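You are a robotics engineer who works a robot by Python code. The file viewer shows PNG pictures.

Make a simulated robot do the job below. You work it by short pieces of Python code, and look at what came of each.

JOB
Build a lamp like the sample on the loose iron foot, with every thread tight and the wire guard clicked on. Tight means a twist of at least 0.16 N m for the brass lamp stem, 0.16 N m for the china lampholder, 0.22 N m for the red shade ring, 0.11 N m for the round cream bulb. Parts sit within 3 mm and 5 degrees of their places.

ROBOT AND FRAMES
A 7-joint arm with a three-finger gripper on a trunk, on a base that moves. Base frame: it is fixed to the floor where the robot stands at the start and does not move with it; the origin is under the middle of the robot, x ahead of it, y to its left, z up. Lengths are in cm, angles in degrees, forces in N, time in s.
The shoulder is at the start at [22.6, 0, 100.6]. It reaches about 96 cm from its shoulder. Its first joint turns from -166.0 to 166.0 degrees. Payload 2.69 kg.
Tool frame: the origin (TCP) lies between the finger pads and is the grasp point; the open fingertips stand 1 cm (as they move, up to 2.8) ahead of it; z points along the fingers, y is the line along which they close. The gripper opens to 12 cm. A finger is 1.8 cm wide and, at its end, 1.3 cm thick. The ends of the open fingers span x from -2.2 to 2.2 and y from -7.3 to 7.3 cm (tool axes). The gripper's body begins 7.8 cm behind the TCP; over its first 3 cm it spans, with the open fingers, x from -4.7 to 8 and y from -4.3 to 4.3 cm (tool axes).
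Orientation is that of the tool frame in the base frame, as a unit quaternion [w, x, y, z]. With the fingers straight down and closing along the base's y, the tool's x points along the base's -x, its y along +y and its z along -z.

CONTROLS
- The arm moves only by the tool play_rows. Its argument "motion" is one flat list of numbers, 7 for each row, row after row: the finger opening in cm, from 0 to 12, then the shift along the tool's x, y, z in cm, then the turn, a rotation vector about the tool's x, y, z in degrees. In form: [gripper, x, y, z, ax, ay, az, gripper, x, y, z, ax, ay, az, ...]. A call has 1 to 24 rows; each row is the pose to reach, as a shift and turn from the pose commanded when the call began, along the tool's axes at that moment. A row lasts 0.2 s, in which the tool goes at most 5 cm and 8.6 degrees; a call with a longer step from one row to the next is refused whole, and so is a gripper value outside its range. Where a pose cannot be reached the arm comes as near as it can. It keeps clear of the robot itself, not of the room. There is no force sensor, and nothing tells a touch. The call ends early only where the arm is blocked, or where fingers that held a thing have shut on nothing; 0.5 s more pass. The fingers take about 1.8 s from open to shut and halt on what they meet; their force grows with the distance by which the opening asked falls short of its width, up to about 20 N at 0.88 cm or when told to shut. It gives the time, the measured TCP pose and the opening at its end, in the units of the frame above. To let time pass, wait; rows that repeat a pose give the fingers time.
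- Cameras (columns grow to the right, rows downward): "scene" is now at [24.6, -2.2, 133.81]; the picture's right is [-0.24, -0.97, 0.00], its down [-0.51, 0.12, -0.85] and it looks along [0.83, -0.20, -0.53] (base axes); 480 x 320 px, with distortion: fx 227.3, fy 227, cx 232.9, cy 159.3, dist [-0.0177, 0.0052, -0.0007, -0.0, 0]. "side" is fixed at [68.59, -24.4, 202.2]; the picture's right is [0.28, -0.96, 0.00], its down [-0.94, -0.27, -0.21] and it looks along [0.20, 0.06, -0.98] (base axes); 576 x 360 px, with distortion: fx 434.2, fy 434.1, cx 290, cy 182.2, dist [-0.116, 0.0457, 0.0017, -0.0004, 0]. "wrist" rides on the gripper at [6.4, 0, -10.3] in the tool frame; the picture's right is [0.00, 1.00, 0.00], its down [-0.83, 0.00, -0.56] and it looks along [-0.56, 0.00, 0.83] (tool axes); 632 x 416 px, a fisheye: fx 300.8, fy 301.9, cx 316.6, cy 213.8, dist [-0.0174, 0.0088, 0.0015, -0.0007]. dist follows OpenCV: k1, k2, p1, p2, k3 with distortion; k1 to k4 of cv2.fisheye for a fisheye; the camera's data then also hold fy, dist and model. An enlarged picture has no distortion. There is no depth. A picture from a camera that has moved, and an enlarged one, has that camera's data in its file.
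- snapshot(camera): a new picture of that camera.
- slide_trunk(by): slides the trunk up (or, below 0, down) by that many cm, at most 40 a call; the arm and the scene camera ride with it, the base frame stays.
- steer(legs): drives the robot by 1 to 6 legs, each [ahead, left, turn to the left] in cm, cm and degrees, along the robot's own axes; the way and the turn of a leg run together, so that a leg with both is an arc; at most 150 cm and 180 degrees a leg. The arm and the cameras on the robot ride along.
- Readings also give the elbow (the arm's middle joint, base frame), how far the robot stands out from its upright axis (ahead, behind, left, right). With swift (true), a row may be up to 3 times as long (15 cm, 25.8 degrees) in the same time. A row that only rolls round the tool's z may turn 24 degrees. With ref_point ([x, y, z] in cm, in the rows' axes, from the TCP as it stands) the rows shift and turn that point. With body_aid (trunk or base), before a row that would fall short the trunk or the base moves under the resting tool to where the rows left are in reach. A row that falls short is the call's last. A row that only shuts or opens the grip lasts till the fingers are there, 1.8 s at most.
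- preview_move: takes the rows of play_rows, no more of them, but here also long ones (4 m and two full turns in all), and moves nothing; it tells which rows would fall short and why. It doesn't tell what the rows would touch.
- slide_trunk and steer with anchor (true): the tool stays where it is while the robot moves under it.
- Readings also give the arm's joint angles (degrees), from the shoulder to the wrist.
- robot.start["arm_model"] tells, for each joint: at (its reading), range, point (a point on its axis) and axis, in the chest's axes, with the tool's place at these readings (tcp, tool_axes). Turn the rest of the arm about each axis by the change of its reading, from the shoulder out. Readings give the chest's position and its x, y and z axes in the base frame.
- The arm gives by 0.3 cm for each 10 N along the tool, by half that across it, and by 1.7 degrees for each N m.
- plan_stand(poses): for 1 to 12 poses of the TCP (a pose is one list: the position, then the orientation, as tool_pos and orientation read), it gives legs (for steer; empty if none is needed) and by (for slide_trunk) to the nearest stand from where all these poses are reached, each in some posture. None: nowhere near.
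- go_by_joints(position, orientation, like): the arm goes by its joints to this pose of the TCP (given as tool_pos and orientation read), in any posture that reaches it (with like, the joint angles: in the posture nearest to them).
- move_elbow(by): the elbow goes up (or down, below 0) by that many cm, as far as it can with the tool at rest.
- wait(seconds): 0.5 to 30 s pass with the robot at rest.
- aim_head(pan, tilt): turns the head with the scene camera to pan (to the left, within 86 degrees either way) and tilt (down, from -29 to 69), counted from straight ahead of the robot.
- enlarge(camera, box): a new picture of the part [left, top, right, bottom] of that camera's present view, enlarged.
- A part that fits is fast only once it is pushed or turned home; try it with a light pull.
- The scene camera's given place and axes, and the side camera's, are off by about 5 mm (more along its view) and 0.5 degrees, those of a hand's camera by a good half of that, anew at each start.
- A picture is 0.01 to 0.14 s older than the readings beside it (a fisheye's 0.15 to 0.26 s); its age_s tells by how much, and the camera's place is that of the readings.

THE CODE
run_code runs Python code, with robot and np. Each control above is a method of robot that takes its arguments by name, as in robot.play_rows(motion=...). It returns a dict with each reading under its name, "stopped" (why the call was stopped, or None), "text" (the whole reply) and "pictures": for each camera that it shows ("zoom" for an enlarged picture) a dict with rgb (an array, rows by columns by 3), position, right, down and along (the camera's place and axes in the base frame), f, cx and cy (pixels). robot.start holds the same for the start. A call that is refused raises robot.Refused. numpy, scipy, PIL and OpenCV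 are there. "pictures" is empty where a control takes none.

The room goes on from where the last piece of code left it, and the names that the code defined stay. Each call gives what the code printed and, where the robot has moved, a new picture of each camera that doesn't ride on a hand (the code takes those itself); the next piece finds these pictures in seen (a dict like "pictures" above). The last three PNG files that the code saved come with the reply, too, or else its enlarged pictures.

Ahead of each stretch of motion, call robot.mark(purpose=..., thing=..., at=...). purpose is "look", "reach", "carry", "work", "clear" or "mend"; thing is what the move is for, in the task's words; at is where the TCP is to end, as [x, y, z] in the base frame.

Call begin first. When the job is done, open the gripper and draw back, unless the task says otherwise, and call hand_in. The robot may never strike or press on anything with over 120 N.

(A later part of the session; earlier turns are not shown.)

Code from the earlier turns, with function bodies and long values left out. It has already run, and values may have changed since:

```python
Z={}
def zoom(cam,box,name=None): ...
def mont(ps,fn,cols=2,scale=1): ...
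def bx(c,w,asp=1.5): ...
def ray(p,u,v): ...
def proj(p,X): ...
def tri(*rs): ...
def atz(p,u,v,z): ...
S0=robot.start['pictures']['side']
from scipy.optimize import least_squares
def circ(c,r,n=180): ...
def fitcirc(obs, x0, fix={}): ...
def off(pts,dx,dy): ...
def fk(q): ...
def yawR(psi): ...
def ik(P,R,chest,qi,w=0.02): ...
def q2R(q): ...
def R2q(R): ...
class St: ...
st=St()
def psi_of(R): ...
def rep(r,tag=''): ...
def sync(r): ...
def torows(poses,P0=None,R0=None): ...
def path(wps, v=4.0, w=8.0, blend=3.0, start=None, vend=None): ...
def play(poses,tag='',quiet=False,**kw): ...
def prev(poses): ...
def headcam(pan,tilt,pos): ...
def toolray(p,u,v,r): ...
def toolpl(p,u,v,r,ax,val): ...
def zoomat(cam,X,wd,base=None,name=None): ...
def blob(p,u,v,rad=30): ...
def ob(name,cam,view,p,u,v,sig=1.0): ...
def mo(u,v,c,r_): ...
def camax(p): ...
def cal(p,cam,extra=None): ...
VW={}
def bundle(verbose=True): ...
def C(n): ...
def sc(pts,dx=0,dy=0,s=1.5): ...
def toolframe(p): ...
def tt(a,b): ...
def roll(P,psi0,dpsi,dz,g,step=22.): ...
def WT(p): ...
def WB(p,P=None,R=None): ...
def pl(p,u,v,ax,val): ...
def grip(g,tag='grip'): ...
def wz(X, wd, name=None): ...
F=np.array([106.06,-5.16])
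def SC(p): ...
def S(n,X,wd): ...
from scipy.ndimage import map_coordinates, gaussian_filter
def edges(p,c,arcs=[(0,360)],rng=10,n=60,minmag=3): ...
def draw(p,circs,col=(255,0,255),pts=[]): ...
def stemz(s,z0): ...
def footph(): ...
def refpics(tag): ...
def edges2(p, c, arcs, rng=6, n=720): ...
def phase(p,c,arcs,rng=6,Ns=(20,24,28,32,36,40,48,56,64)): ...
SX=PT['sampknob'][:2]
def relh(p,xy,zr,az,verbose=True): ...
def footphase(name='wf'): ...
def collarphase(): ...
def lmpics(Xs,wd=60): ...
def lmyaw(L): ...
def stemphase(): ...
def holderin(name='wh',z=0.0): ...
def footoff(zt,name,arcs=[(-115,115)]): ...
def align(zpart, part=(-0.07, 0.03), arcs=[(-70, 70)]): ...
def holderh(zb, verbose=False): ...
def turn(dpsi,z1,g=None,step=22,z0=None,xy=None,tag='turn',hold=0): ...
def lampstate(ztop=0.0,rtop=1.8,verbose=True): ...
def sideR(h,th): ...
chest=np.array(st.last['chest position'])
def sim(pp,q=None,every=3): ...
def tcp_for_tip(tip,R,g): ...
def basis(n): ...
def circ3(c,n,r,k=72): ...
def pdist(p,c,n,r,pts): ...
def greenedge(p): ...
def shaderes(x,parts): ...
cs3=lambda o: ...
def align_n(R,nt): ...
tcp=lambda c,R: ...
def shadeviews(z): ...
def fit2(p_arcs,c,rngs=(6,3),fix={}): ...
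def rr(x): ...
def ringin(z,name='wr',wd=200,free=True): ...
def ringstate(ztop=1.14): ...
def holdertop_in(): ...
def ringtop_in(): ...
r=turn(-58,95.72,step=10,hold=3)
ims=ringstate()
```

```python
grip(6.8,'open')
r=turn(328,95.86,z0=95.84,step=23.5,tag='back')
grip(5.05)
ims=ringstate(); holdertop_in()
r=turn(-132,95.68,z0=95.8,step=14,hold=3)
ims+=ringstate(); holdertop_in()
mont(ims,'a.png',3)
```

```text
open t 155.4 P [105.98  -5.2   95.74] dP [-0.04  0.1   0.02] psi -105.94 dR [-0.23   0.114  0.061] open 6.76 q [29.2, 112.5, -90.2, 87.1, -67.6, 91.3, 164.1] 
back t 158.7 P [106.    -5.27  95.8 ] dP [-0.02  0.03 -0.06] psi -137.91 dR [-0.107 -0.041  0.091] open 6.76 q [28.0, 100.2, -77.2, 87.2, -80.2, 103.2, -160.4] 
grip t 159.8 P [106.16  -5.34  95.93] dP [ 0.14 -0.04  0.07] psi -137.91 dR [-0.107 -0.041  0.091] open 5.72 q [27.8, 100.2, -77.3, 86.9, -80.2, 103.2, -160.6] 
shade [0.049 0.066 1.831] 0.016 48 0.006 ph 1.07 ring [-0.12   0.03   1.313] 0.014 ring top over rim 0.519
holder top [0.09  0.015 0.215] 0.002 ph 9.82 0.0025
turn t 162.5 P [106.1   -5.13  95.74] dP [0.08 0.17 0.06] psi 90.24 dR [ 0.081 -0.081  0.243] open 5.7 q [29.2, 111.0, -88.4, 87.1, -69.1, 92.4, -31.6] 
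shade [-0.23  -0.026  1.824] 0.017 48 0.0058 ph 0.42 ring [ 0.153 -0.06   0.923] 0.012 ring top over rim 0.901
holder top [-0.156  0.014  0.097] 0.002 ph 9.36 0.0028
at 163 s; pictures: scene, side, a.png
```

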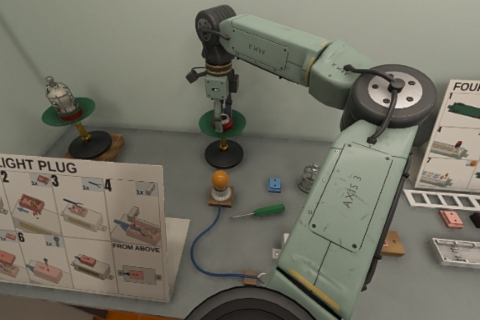

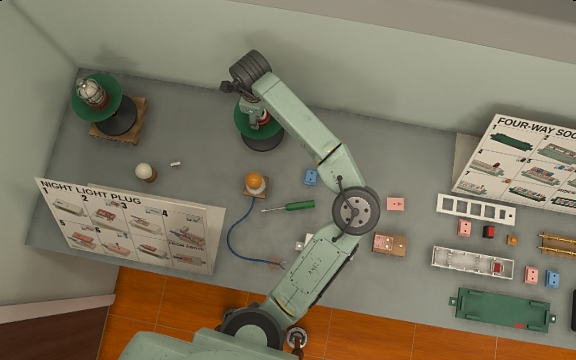

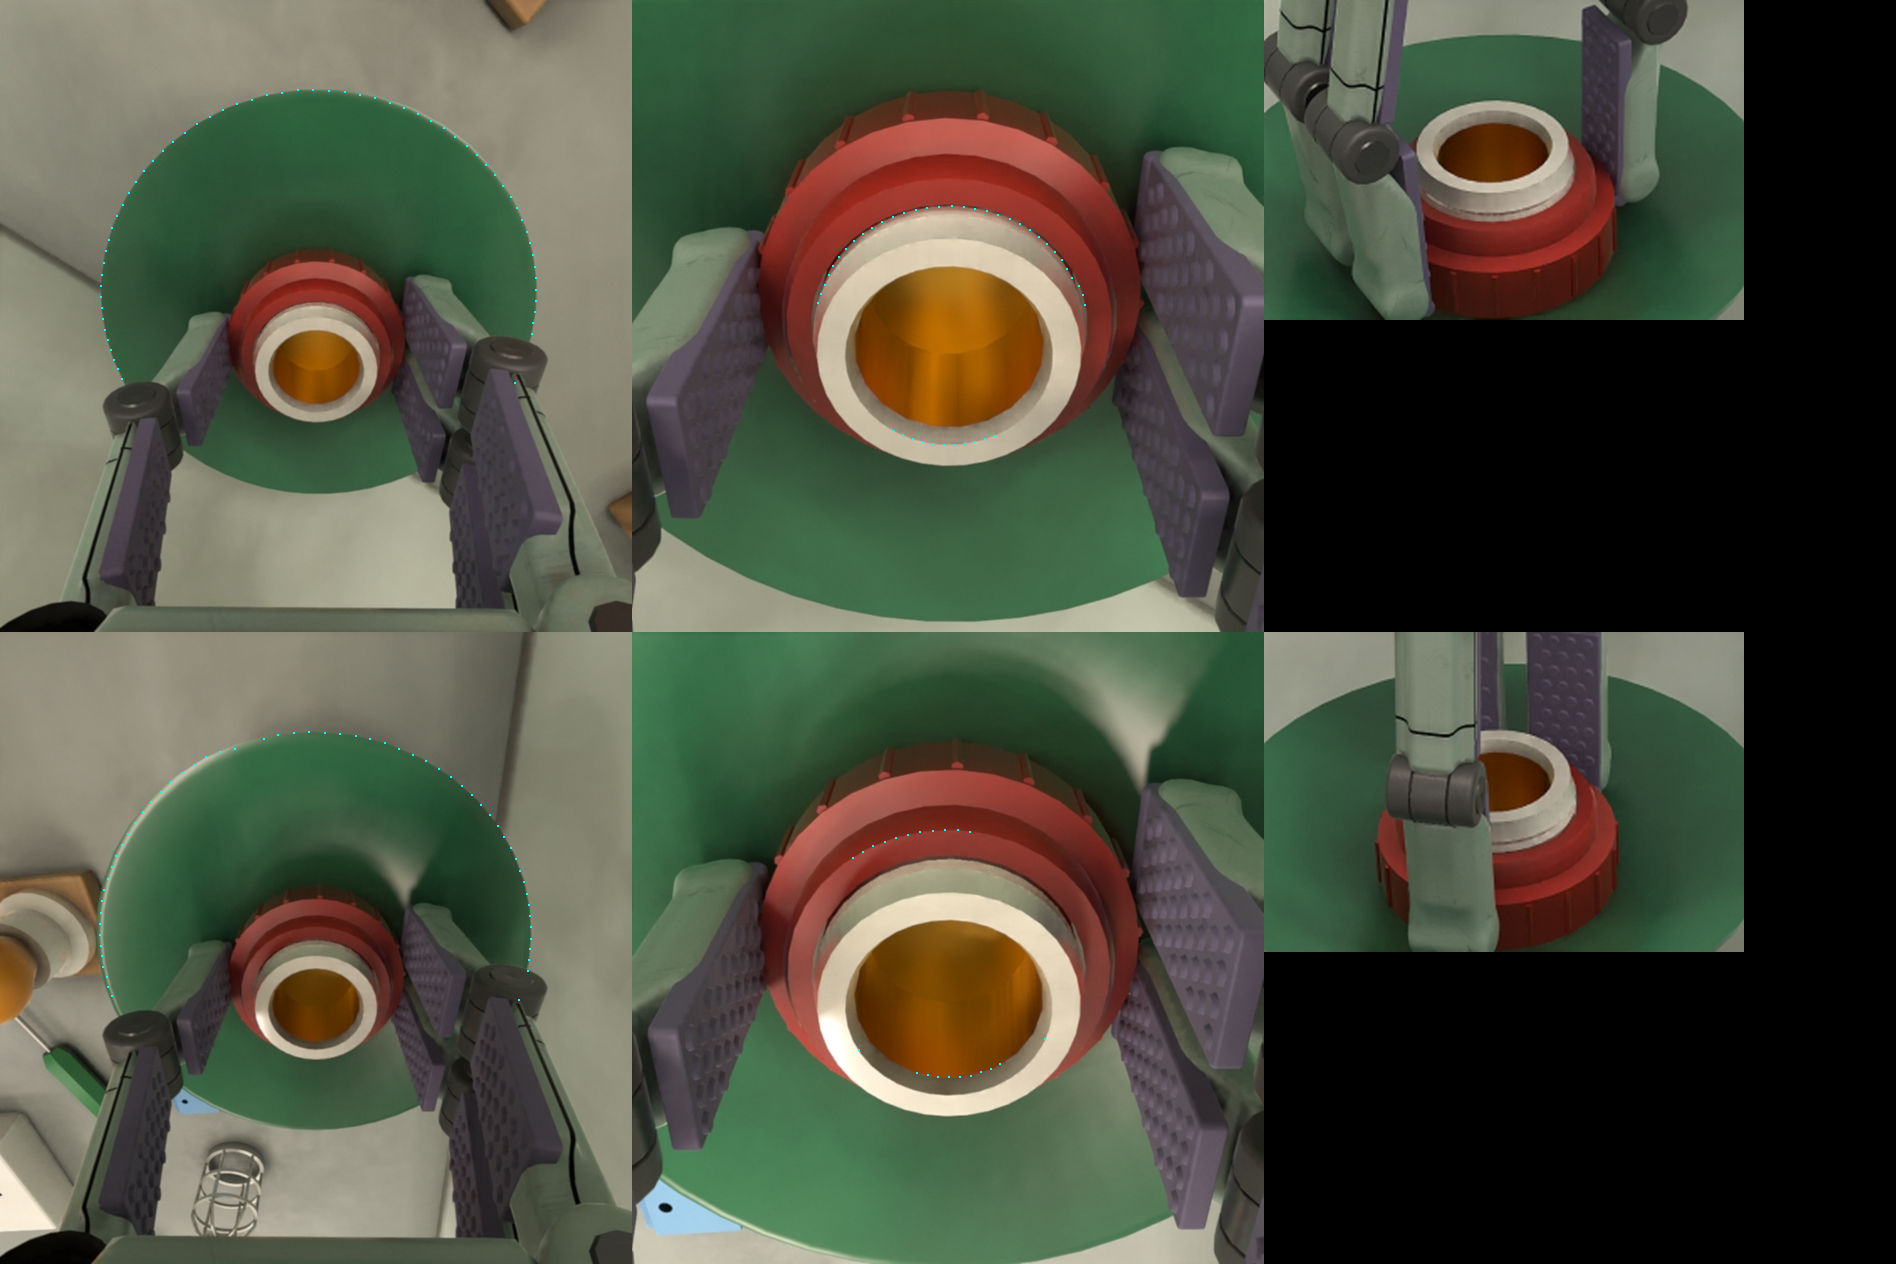

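```python
pp=[(st.P,st.R,4.75)]+roll(st.P,90,-4,-0.02,4.75,2)
r=play(pp+pp[-1:]*3)
ims=ringstate(); holdertop_in()
L=lmpics([[91.5,-4.9,81.2],[98.5,-32.5,81]],70)
r=play([(st.P+[0,0,.05],st.R,5.6),(st.P+[0,0,.12],st.R,6.8),(st.P+[0,0,.12],st.R,6.8),(st.P+[0,0,.12],st.R,6.8)],'open')
try: print(lmyaw(L))
except Exception as ex: print(ex)
ims+=ringstate(); holdertop_in()
mont(ims,'a.png',3)
zoomat('side',[84,22.5,85],56,S0,'s_bulb2')
mont([Z['s_bulb2'],Z['w2_bulb']],'b.png',2,1.4)
```

```text
t 164.1 P [106.03  -5.26  95.75] dP [0.01 0.04 0.09] psi 86.76 dR [ 0.162 -0.006  0.759] open 5.71 q [29.3, 111.2, -88.6, 87.1, -68.8, 92.2, -28.3] 
shade [-0.158 -0.019  1.836] 0.013 48 0.004 ph 7.29 ring [-0.23  -0.01   1.419] 0.022 ring top over rim 0.417
holder top [-0.083  0.011  0.083] 0.003 ph 8.34 0.0025
open t 165.3 P [106.    -5.29  95.9 ] dP [-0.02  0.01  0.12] psi 85.95 dR [ 0.078 -0.084 -0.05 ] open 6.76 q [29.4, 111.4, -88.6, 87.2, -68.7, 92.2, -27.5] 
('tool turned clockwise by 0.890 deg', array([ 0.145, -0.072]), array([0.526, 0.213]))
shade [-0.058  0.062  1.936] 0.015 48 0.0043 ph 0.29 ring [-0.217  0.093  1.339] 0.012 ring top over rim 0.597
holder top [0.003 0.101 0.189] 0.002 ph 9.32 0.0026
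at 165 s; pictures: scene, side, a.png, b.png
```

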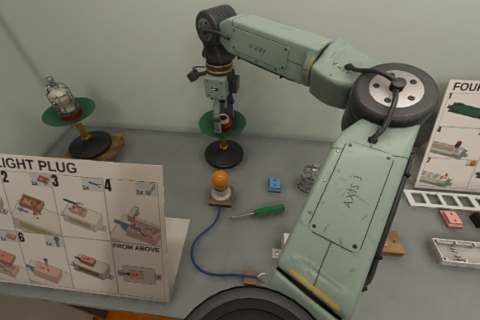

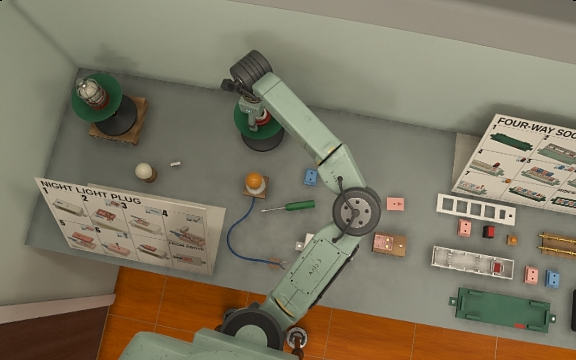

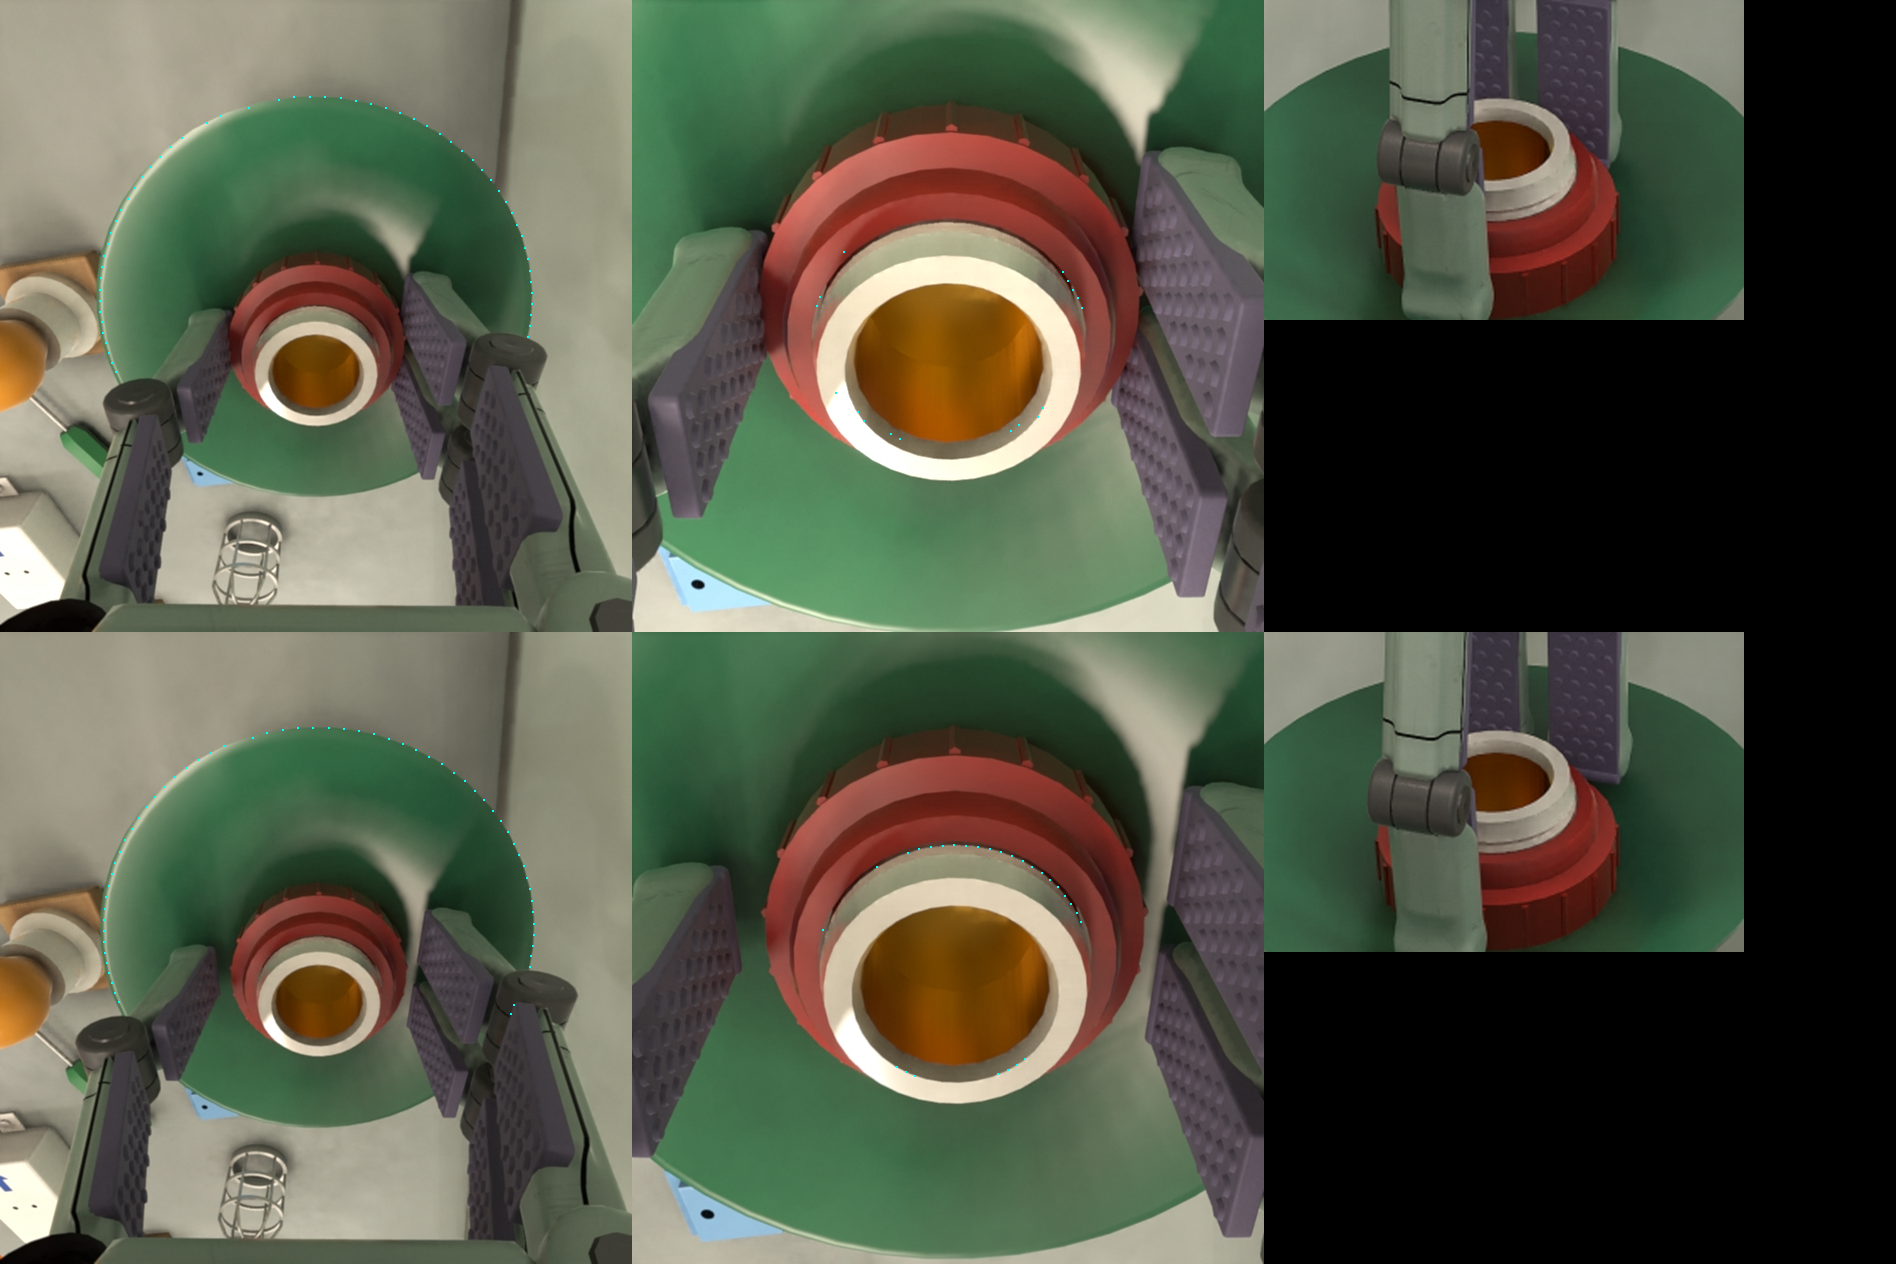

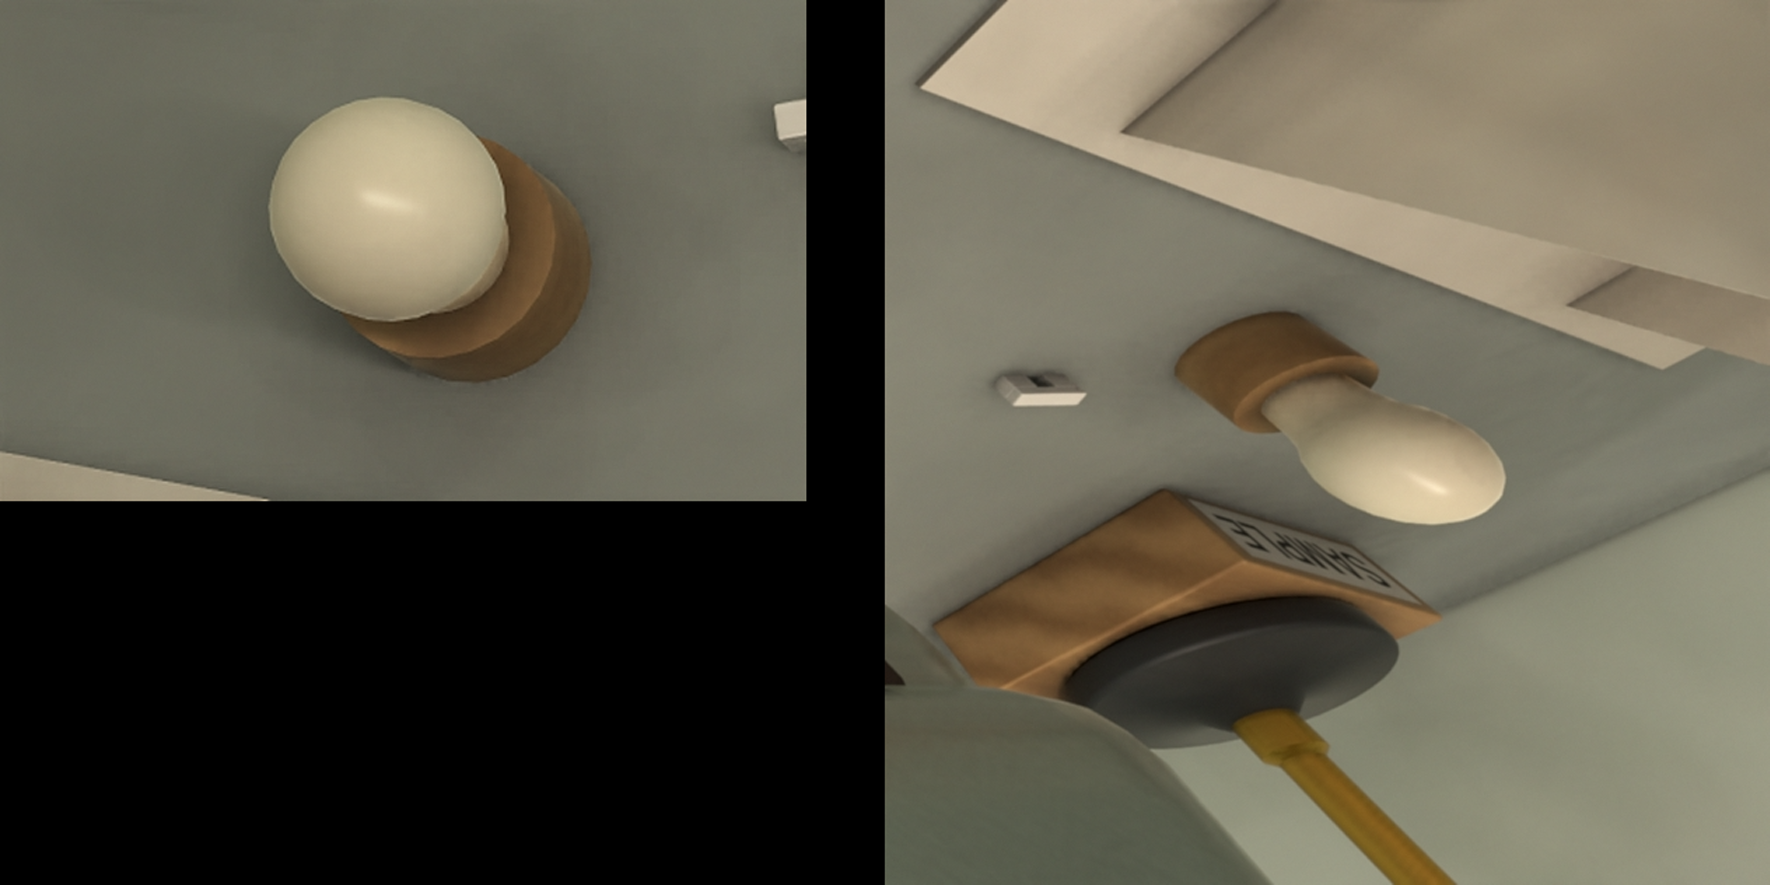

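```python
def fitsph(obs,x0,fixr=None):
    rs=[ray(p,u,v) for p,pts in obs for u,v in pts]
    f=lambda x:[np.linalg.norm(np.cross(x[:3]-o,d))-(fixr or x[3]) for o,d in rs]+[(x[3]-x0[3])*1e-3]
    s=least_squares(f,x0,loss='soft_l1',f_scale=.03); return s.x,float(np.sqrt(np.mean(s.fun**2)))
sb=C('s_bulb2'); wb=C('w2_bulb')
print('bulb',fitsph([(sb,sc([(270,208),(385,97),(505,205),(392,321),(302,130),(305,287),(470,130)],0,0,1.4)),(wb,sc([(1505,476),(1428,524),(1425,406),(1340,500),(1480,436)],884.8,0,1.4))],[84,22.5,86,2.25]))
print('stand bottom',fitcirc([(sb,sc([(591,262),(475,382),(558,345)],0,0,1.4))],[84,22.5,80.05,2.4],{2:80.05}))
print('stand top',fitcirc([(sb,sc([(555,238),(440,357),(522,320)],0,0,1.4)),(wb,sc([(1379,372),(1232,415),(1255,431),(1350,356)],884.8,0,1.4))],[84,22.5,82,2.4]))
Sc=cal(S0,'side',VW['s']); 
TR=tri(ray(C('s_board'),310,91),ray(C('c2_ring'),(817-720)/1.5,398/1.5)); print('board TR',TR); TR=TR[0]
TL=atz(Sc,35,177,TR[2]); print('TL',TL)
B=np.array([84.0,22.4])
def segd(a,b,c,d):
    t=np.linspace(0,1,40); P=a+t[:,None]*(b-a); Q=c+t[:,None]*(d-c); return np.min(np.linalg.norm(P[:,None]-Q[None],axis=2))
pp=path([([106,-5.3,100],yawR(86),6.8,2.0),([88,19,98],yawR(80),6.5,3.5),([*B,92],yawR(80),6.4,2.5),([*B,86.5],yawR(80),6.4,2.5)])
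q=np.array(st.last['joint angles'])
for P,R,g in pp:
    q,e,el=ik(P,R,chest,q); J=fk(q)[2]+chest
    print(P.round(1),q.round(0),el.round(0),'upper %.1f fore %.1f hand %.1f'%(segd(J[1],J[3],TR,TL),segd(J[3],J[5],TR,TL),segd(J[5],P,TR,TL)))
prev(pp)
g=S('cg',[106,-7,113],130); zoomat('side',[106,-5,115],110,S0,'s_g')
wr=st.P+[0,0,23.5]
cc=[[*wr,5.0],[wr[0],wr[1],wr[2]-7,4.0],[wr[0],wr[1],wr[2]-12,6.0]]
mont([draw(g,cc),draw(C('s_g'),cc)],'a.png',2,1.6)
```

```text
bulb (array([83.925, 22.609, 85.653,  2.238]), 0.020667551239619445)
stand bottom (array([83.922, 22.572, 80.05 ,  2.335]), 4.985339167458926e-15)
stand top (array([83.917, 22.575, 82.535,  2.351]), 0.026945451764825105)
board TR (array([ 77.04,  -2.4 , 106.21]), [0.04, 0.04])
TL [ 72.527  39.175 106.21 ]
[106.   -5.3  96.7] [ 29. 112. -88.  87. -68.  93. -28.] [ 84. -34. 117.] upper 26.4 fore 27.9 hand 29.1
[106.   -5.3  98.6] [ 29. 113. -87.  85. -67.  95. -28.] [ 84. -34. 118.] upper 26.4 fore 28.4 hand 29.1
[105.2  -4.2  99.7] [ 28. 114. -86.  85. -66.  95. -27.] [ 84. -33. 119.] upper 26.2 fore 28.1 hand 28.2
[103.5  -1.9  99.7] [ 26. 115. -86.  87. -65.  95. -22.] [ 84. -32. 119.] upper 25.8 fore 26.8 hand 26.4
[101.5   0.8  99.5] [ 24. 115. -86.  89. -65.  94. -18.] [ 85. -31. 119.] upper 25.3 fore 25.2 hand 24.7
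[99.5  3.4 99.3] [ 22. 116. -86.  91. -64.  93. -13.] [ 85. -29. 120.] upper 24.6 fore 23.7 hand 23.0
[97.5  6.1 99.1] [ 19. 117. -87.  92. -63.  92.  -8.] [ 85. -28. 120.] upper 23.9 fore 22.3 hand 21.3
[95.6  8.8 98.8] [ 15. 117. -87.  93. -63.  91.  -4.] [ 85. -26. 120.] upper 22.9 fore 21.0 hand 19.6
[93.6 11.5 98.6] [ 11. 118. -88.  93. -62.  90.   0.] [ 85. -24. 120.] upper 21.9 fore 19.9 hand 18.0
[91.6 14.1 98.4] [  7. 118. -89.  92. -62.  90.   4.] [ 85. -21. 120.] upper 20.7 fore 18.9 hand 16.3
[89.6 16.8 98.2] [  3. 118. -90.  92. -62.  89.   8.] [ 85. -19. 120.] upper 19.4 fore 18.0 hand 14.6
[87.9 18.9 97.4] [ -0. 118. -91.  91. -62.  88.  11.] [ 85. -17. 120.] upper 18.3 fore 17.1 hand 13.1
[86.6 20.2 95.9] [ -2. 117. -92.  92. -63.  87.  13.] [ 85. -16. 120.] upper 17.4 fore 16.1 hand 12.0
[85.4 21.2 94.1] [ -4. 116. -94.  93. -64.  85.  15.] [ 86. -15. 119.] upper 16.5 fore 15.0 hand 10.9
[84.4 22.1 92.2] [ -6. 115. -95.  94. -65.  84.  17.] [ 86. -14. 118.] upper 15.7 fore 13.8 hand 10.0
[84.  22.4 90.1] [ -7. 113. -97.  95. -67.  82.  18.] [ 86. -13. 117.] upper 15.1 fore 12.1 hand 9.6
[84.  22.4 87.7] [ -7. 112. -99.  96. -69.  80.  19.] [ 86. -13. 116.] upper 14.6 fore 10.8 hand 9.6
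[84.  22.4 86.5] [  -7.  111. -100.   96.  -70.   79.   20.] [ 87. -13. 116.] upper 14.4 fore 10.3 hand 9.6
every row is in reach
at 165 s; pictures: scene, side, a.png
```

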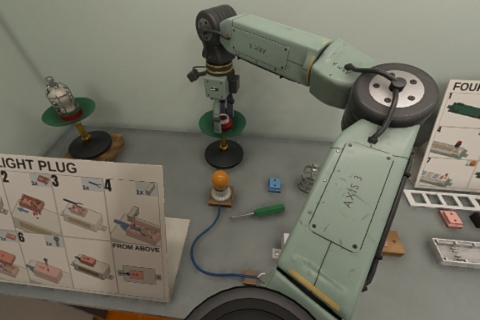

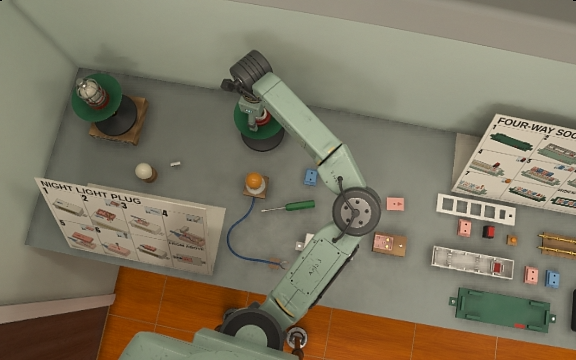

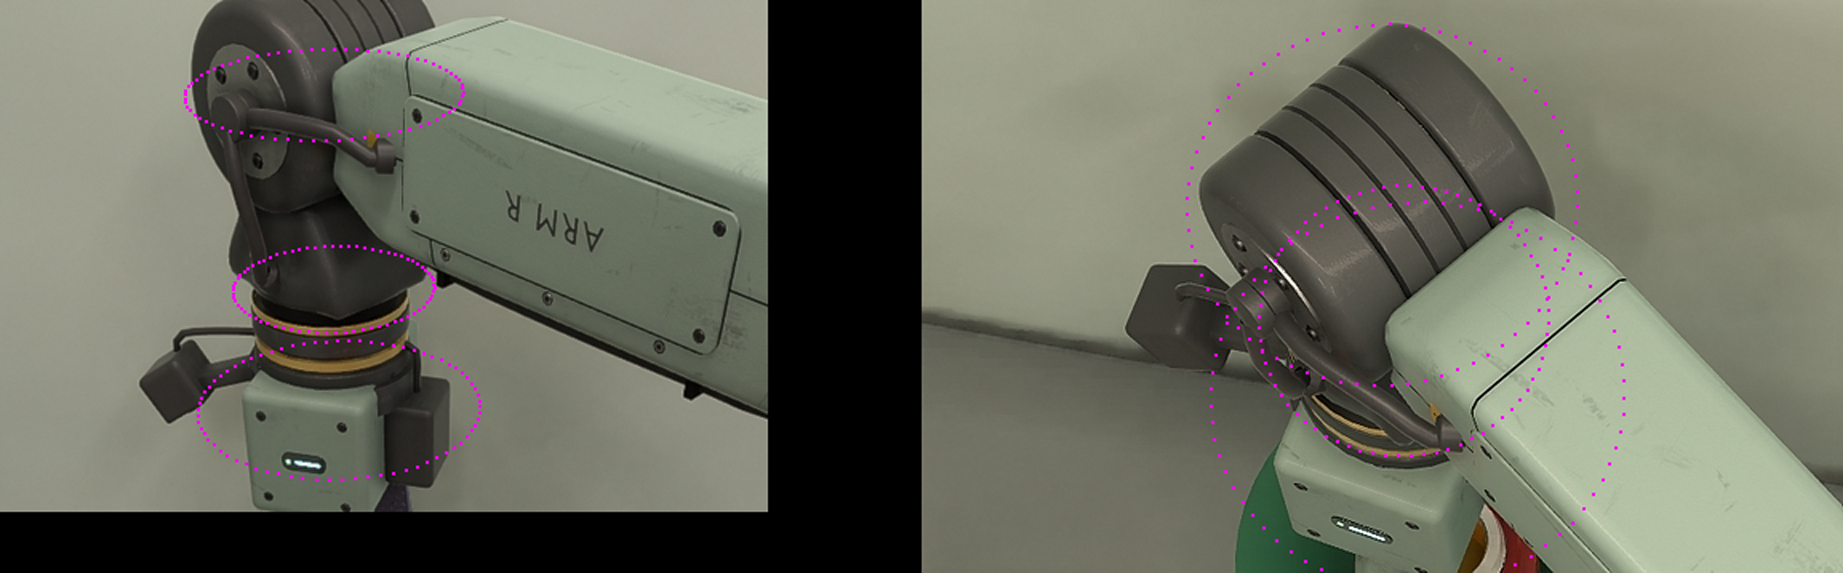

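```python
B=np.array([83.95,22.55])
robot.mark(purpose='reach',thing='round cream bulb',at=[83.95,22.55,86.4])
pp=path([([106.02,-5.3,100],yawR(86),6.8,1.8),([88,19,98],yawR(86),6.8,3.5),([*B,93.5],yawR(86),6.3,2.5),([*B,91],yawR(86),6.3,1.5)])
r=play(pp+pp[-1:]*2); print(r['elbow'])
J=fk(np.array(r['joint angles']))[2]+np.array(r['chest position']); print(segd(J[1],J[3],TR,TL),segd(J[3],J[5],TR,TL))
def sphedge(t,c,r_,arcs,rng):
    o=t['position']; d=np.array(c)-o; D=np.linalg.norm(d); n=d/D
    P=circ3(np.array(c)-n*r_**2/D,n,r_*np.sqrt(1-(r_/D)**2),72); U=proj(t,P); uc=proj(t,np.array(c))[0]
    im=gaussian_filter(t['rgb'].astype(float),(.8,.8,0)); out=[]; H,W=im.shape[:2]
    for u in U:
        nn=(u-uc)/np.linalg.norm(u-uc); a=np.degrees(np.arctan2(-nn[1],nn[0]))%360
        if not any(lo<=a<=hi for lo,hi in arcs): continue
        s=np.arange(-rng,rng,.25); L=u+s[:,None]*nn
        if L.min()<1 or L[:,0].max()>W-2 or L[:,1].max()>H-2: continue
        v=np.stack([map_coordinates(im[...,k],[L[:,1],L[:,0]],order=1) for k in range(3)],1); g=np.linalg.norm(v[4:]-v[:-4],axis=1); k=g.argmax()
        if g[k]>3: out.append(tuple(L[k+2]))
    return out
def bulbin(z,wd=200,arcs=[(35,145),(215,325)],r0=25):
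    wz([0,0,z],wd,'wb'); t=WT(Z['wb']); c=np.array([0,0,z,2.24])
    for rng in (r0,6):
        e=sphedge(t,c[:3],2.24,arcs,rng); c,rm=fitsph([(t,e)],c,2.24)
    print('bulb in tool',c[:3],round(rm,3)); return c[:3],draw(t,[],pts=e)
c,i=bulbin(5.4,150)
mont([i],'a.png',1)
```

```text
t 169.2 P [84.01 22.56 91.1 ] dP [0.06 0.01 0.1 ] psi 86.03 dR [-0.324  0.011  0.028] open 6.27 q [-6.7, 107.6, -90.4, 93.9, -72.4, 88.8, 14.4] 
[87.38, -13.11, 114.65]
14.135947931569476 12.372147903299945
bulb in tool [ 0.066 -0.003  5.538] 0.007
at 169 s; pictures: scene, side, a.png
```

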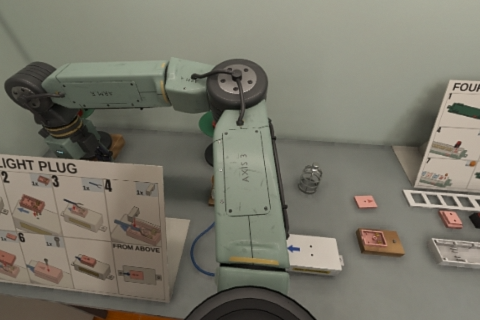

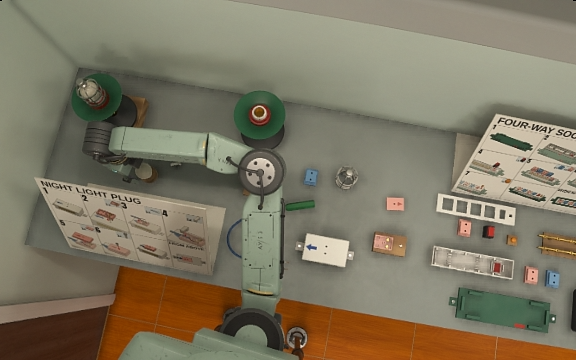

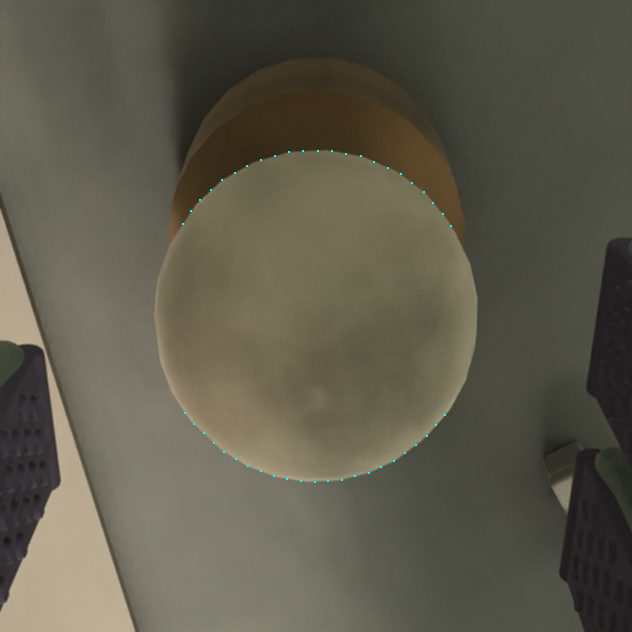

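```python
B2=B+[-0.02,0.04]
r=play([(np.array([*B2,z]),yawR(86),g_) for z,g_ in ((90,6.3),(88.5,6.3),(87.2,5.8),(86.5,5.8),(86.3,5.8))])
r=grip(3.7)
c,i=bulbin(.8,220,[(60,120),(230,310)])
robot.mark(purpose='carry',thing='round cream bulb',at=[106.03,-5.3,100.0])
r=play([(st.P+[0,0,dz],st.R,3.7) for dz in (0.2,0.6,1.2,2.0,2.8,3.3)])
c,i2=bulbin(.8,220,[(60,120),(230,310)])
zoomat('side',[84,22.5,85],56,S0,'s_x')
mont([i,i2,Z['s_x']],'a.png',3)
```

```text
t 170.6 P [83.89 22.65 86.33] dP [-0.04  0.06  0.03] psi 86.03 dR [-0.324  0.011  0.028] open 5.76 q [-6.8, 104.5, -93.9, 95.7, -75.9, 85.1, 15.5] 
grip t 171.4 P [83.88 22.65 86.33] dP [-0.05  0.06  0.03] psi 86.03 dR [-0.324  0.011  0.028] open 4.34 q [-6.8, 104.5, -93.9, 95.7, -75.9, 85.1, 15.5] 
bulb in tool [0.213 0.022 0.703] 0.035
 t 172.9 P [83.98 22.64 89.57] dP [ 0.05  0.05 -0.03] psi 86.03 dR [-0.324  0.011  0.028] open 4.34 q [-6.7, 106.7, -91.5, 94.5, -73.4, 87.6, 14.7] 
bulb in tool [0.233 0.044 0.689] 0.036
at 173 s; pictures: scene, side, a.png
```

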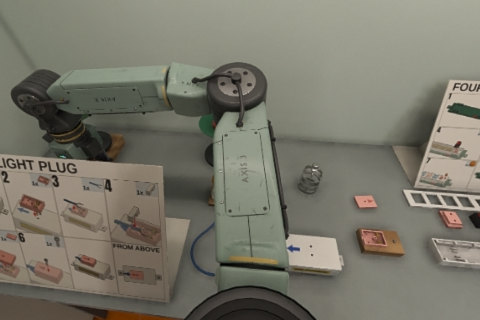

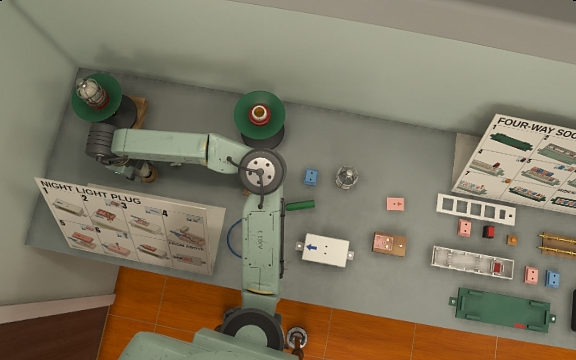

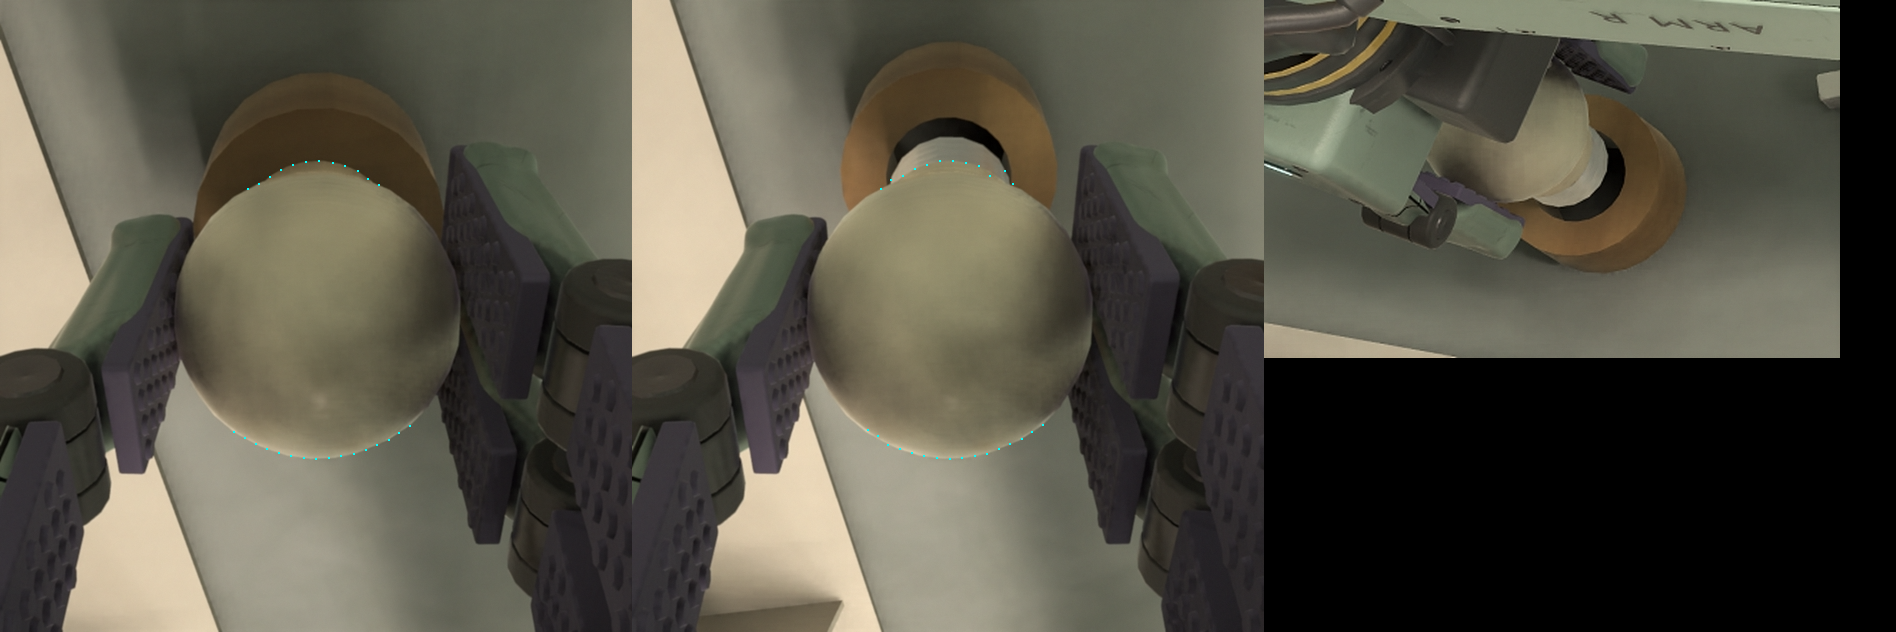

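```python
A=np.array([106.03,-5.32])
pp=path([([85.5,21,95.5],yawR(95),3.7,2.2),([93,12,102.5],yawR(145),3.7,3),([105,-4,103.4],yawR(222),3.7,2.6),([*A,102.25],yawR(222),3.7,0.9)],w=8.3)
print(len(pp)); prev(pp)
r=play(pp); r=robot.wait(seconds=0.5); rep(r)
c,i=bulbin(.8,220,[(20,55),(125,160),(215,320)])
s=S('c28',[*F,97.5],40); zoomat('side',[*F,98],50,S0,'s_x'); sd=C('s_x')
wz([0,0,8],260,'w28')
cc=[[106.01,-5.24,96.1,1.3],[106.01,-5.24,95.56,1.82]]
mont([i,draw(WT(Z['w28']),[[0,0,8.25,6.88]]),draw(s,cc),draw(sd,cc)],'a.png',2,1.2)
mont([s],'b.png',1,2.5)
```

```text
22
every row is in reach
 t 177.6 P [106.06  -5.28 102.28] dP [0.03 0.04 0.03] psi -138.16 dR [-0.123  0.321 -0.164] open 4.34 q [26.4, 107.2, -76.0, 81.2, -74.4, 106.1, -162.6] 
 t 178.1 P [106.04  -5.28 102.3 ] dP [0.01 0.04 0.05] psi -138.16 dR [-0.23   0.28  -0.164] open 4.34 q [26.4, 107.2, -76.0, 81.3, -74.5, 106.1, -162.5] 
bulb in tool [0.058 0.005 0.901] 0.018
at 178 s; pictures: scene, side, a.png, b.png
```

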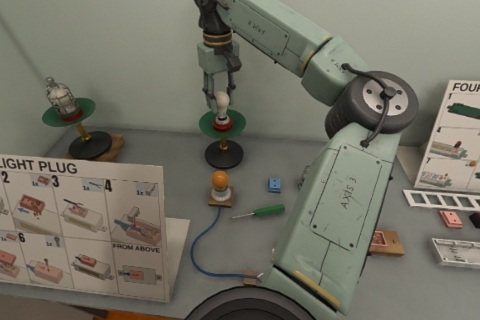

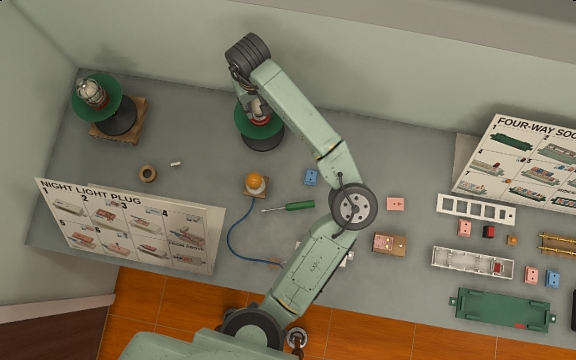

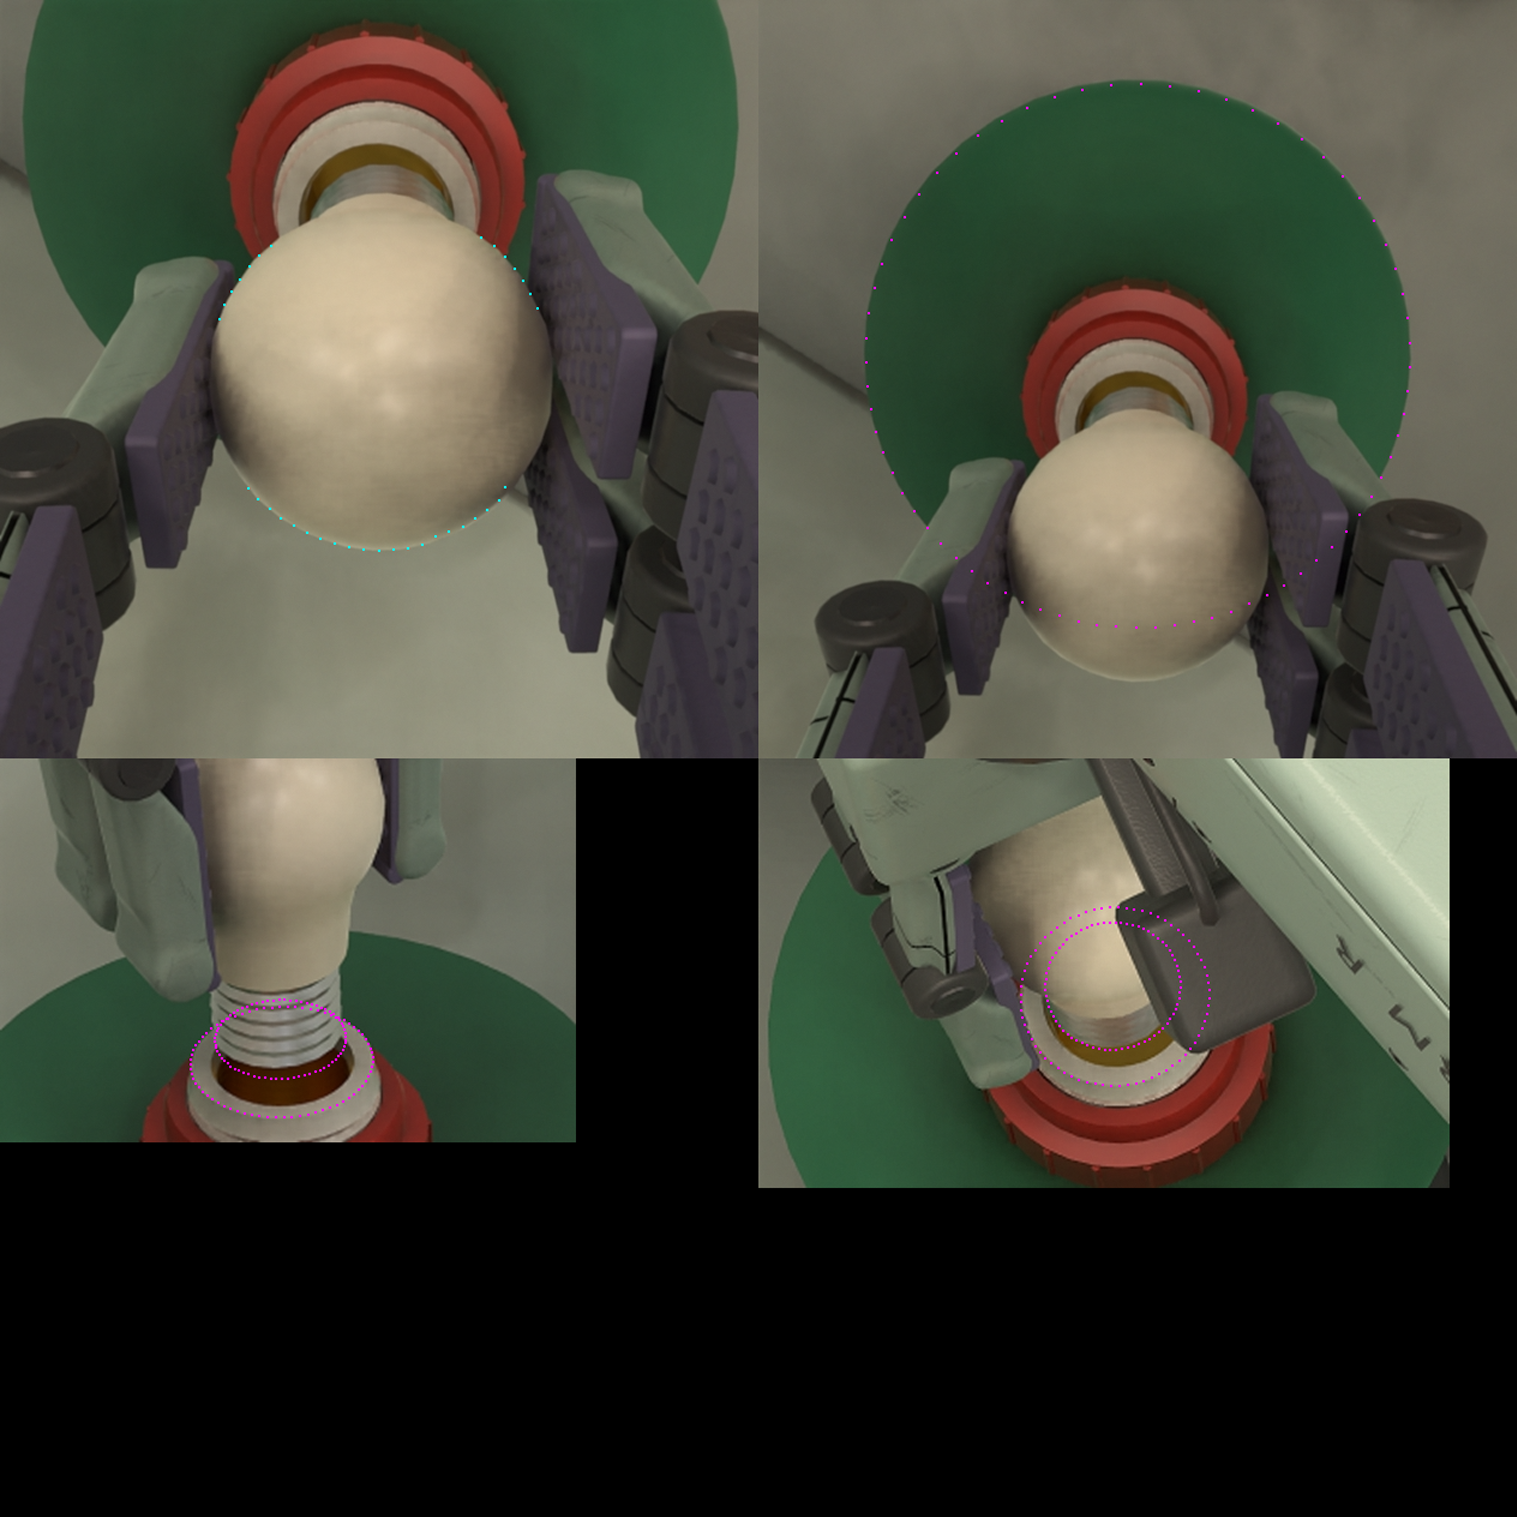

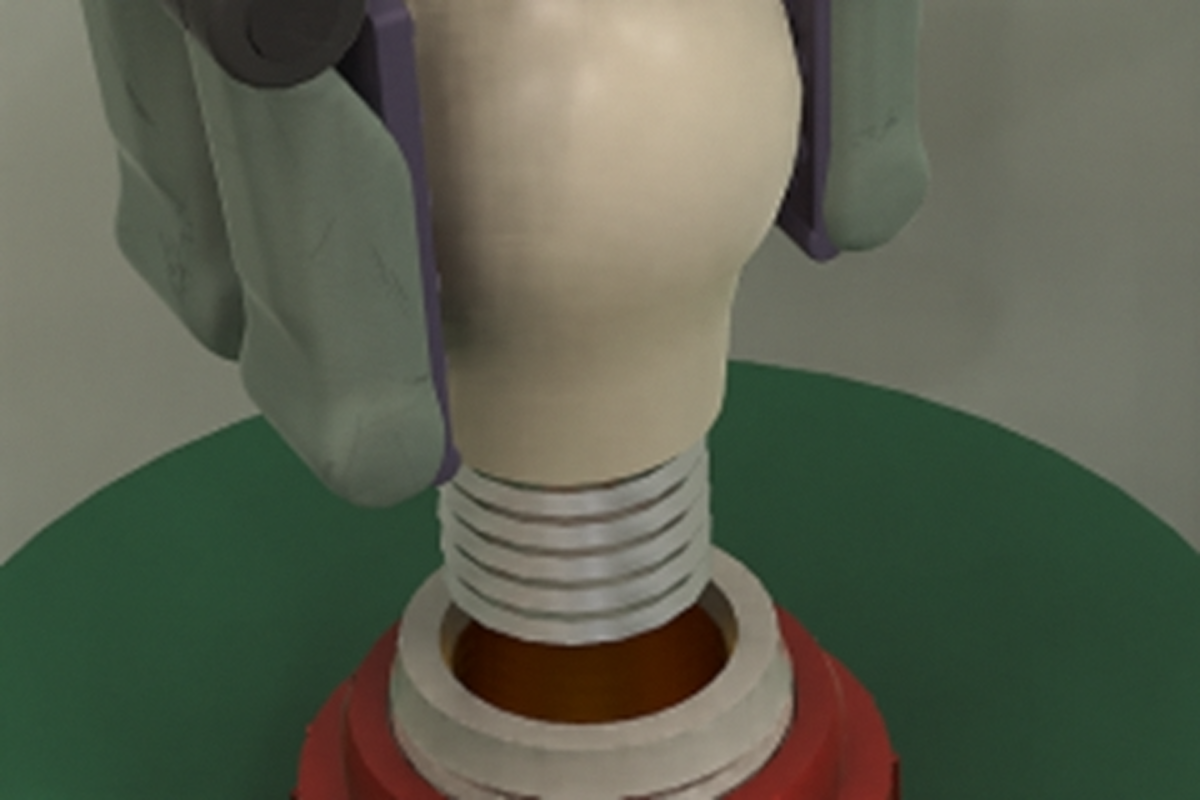

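```python
h1,rm,o1=fit2([(sd,[(140,250)]),(s,[(110,280)])],[106.01,-5.25,95.56,1.43],(4,3)); print('socket',h1,rm)
h2,rm,o2=fit2([(sd,[(160,235)]),(s,[(140,250)])],[106.0,-5.17,96.38,1.25],(5,3),fix={}); print('cap',h2,rm)
tw=WB(Z['wb'],np.array([106.03,-5.26,102.3]))
h3,rm,o3=fit2([(tw,[(150,294)])],[106.0,-5.25,95.56,1.43],(6,3),fix={2:95.56}); print('socket w',h3,rm)
h4,rm,o4=fit2([(tw,[(170,274)])],[106.0,-5.17,96.38,1.25],(6,3),fix={2:96.5}); print('cap w',h4,rm)
h5,rm,o5=fit2([(s,[(135,255)])],[106.0,-5.17,96.38,1.25],(5,3),fix={0:106.0}); print('cap s',h5,rm)
mont([draw(sd,[],pts=o1[0][1]+o2[0][1]),draw(s,[],pts=o1[1][1]+o2[1][1]),draw(tw,[],pts=o3[0][1]+o4[0][1])],'a.png',3,1.)
a=S('cs1',[*SX,101],60)
sm=np.array([*SX,102.3,2.24]); e=sphedge(a,sm[:3],2.24,[(40,200)],8); print('sample bulb',fitsph([(a,e),(C('s_samp'),[(729-576,140),(815-576,60),(770-576,207),(870-576,85)])],sm,2.24))
mont([draw(a,[[*SX,99.36,1.82],[*SX,97.95,6.88]],pts=e)],'b.png',1,2)
```

```text
socket [106.011  -5.26   95.53    1.423] 0.006
cap [105.915  -5.207  96.417   1.284] 0.005
socket w [106.026  -5.365  95.56    1.433] 0.002
cap w [105.885  -5.27   96.5     1.194] 0.013
cap s [106.     -5.178  96.357   1.292] 0.004
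sample bulb (array([ 97.583,  37.135, 102.454,   2.24 ]), 0.1281384380985012)
at 178 s; pictures: a.png, b.png
```

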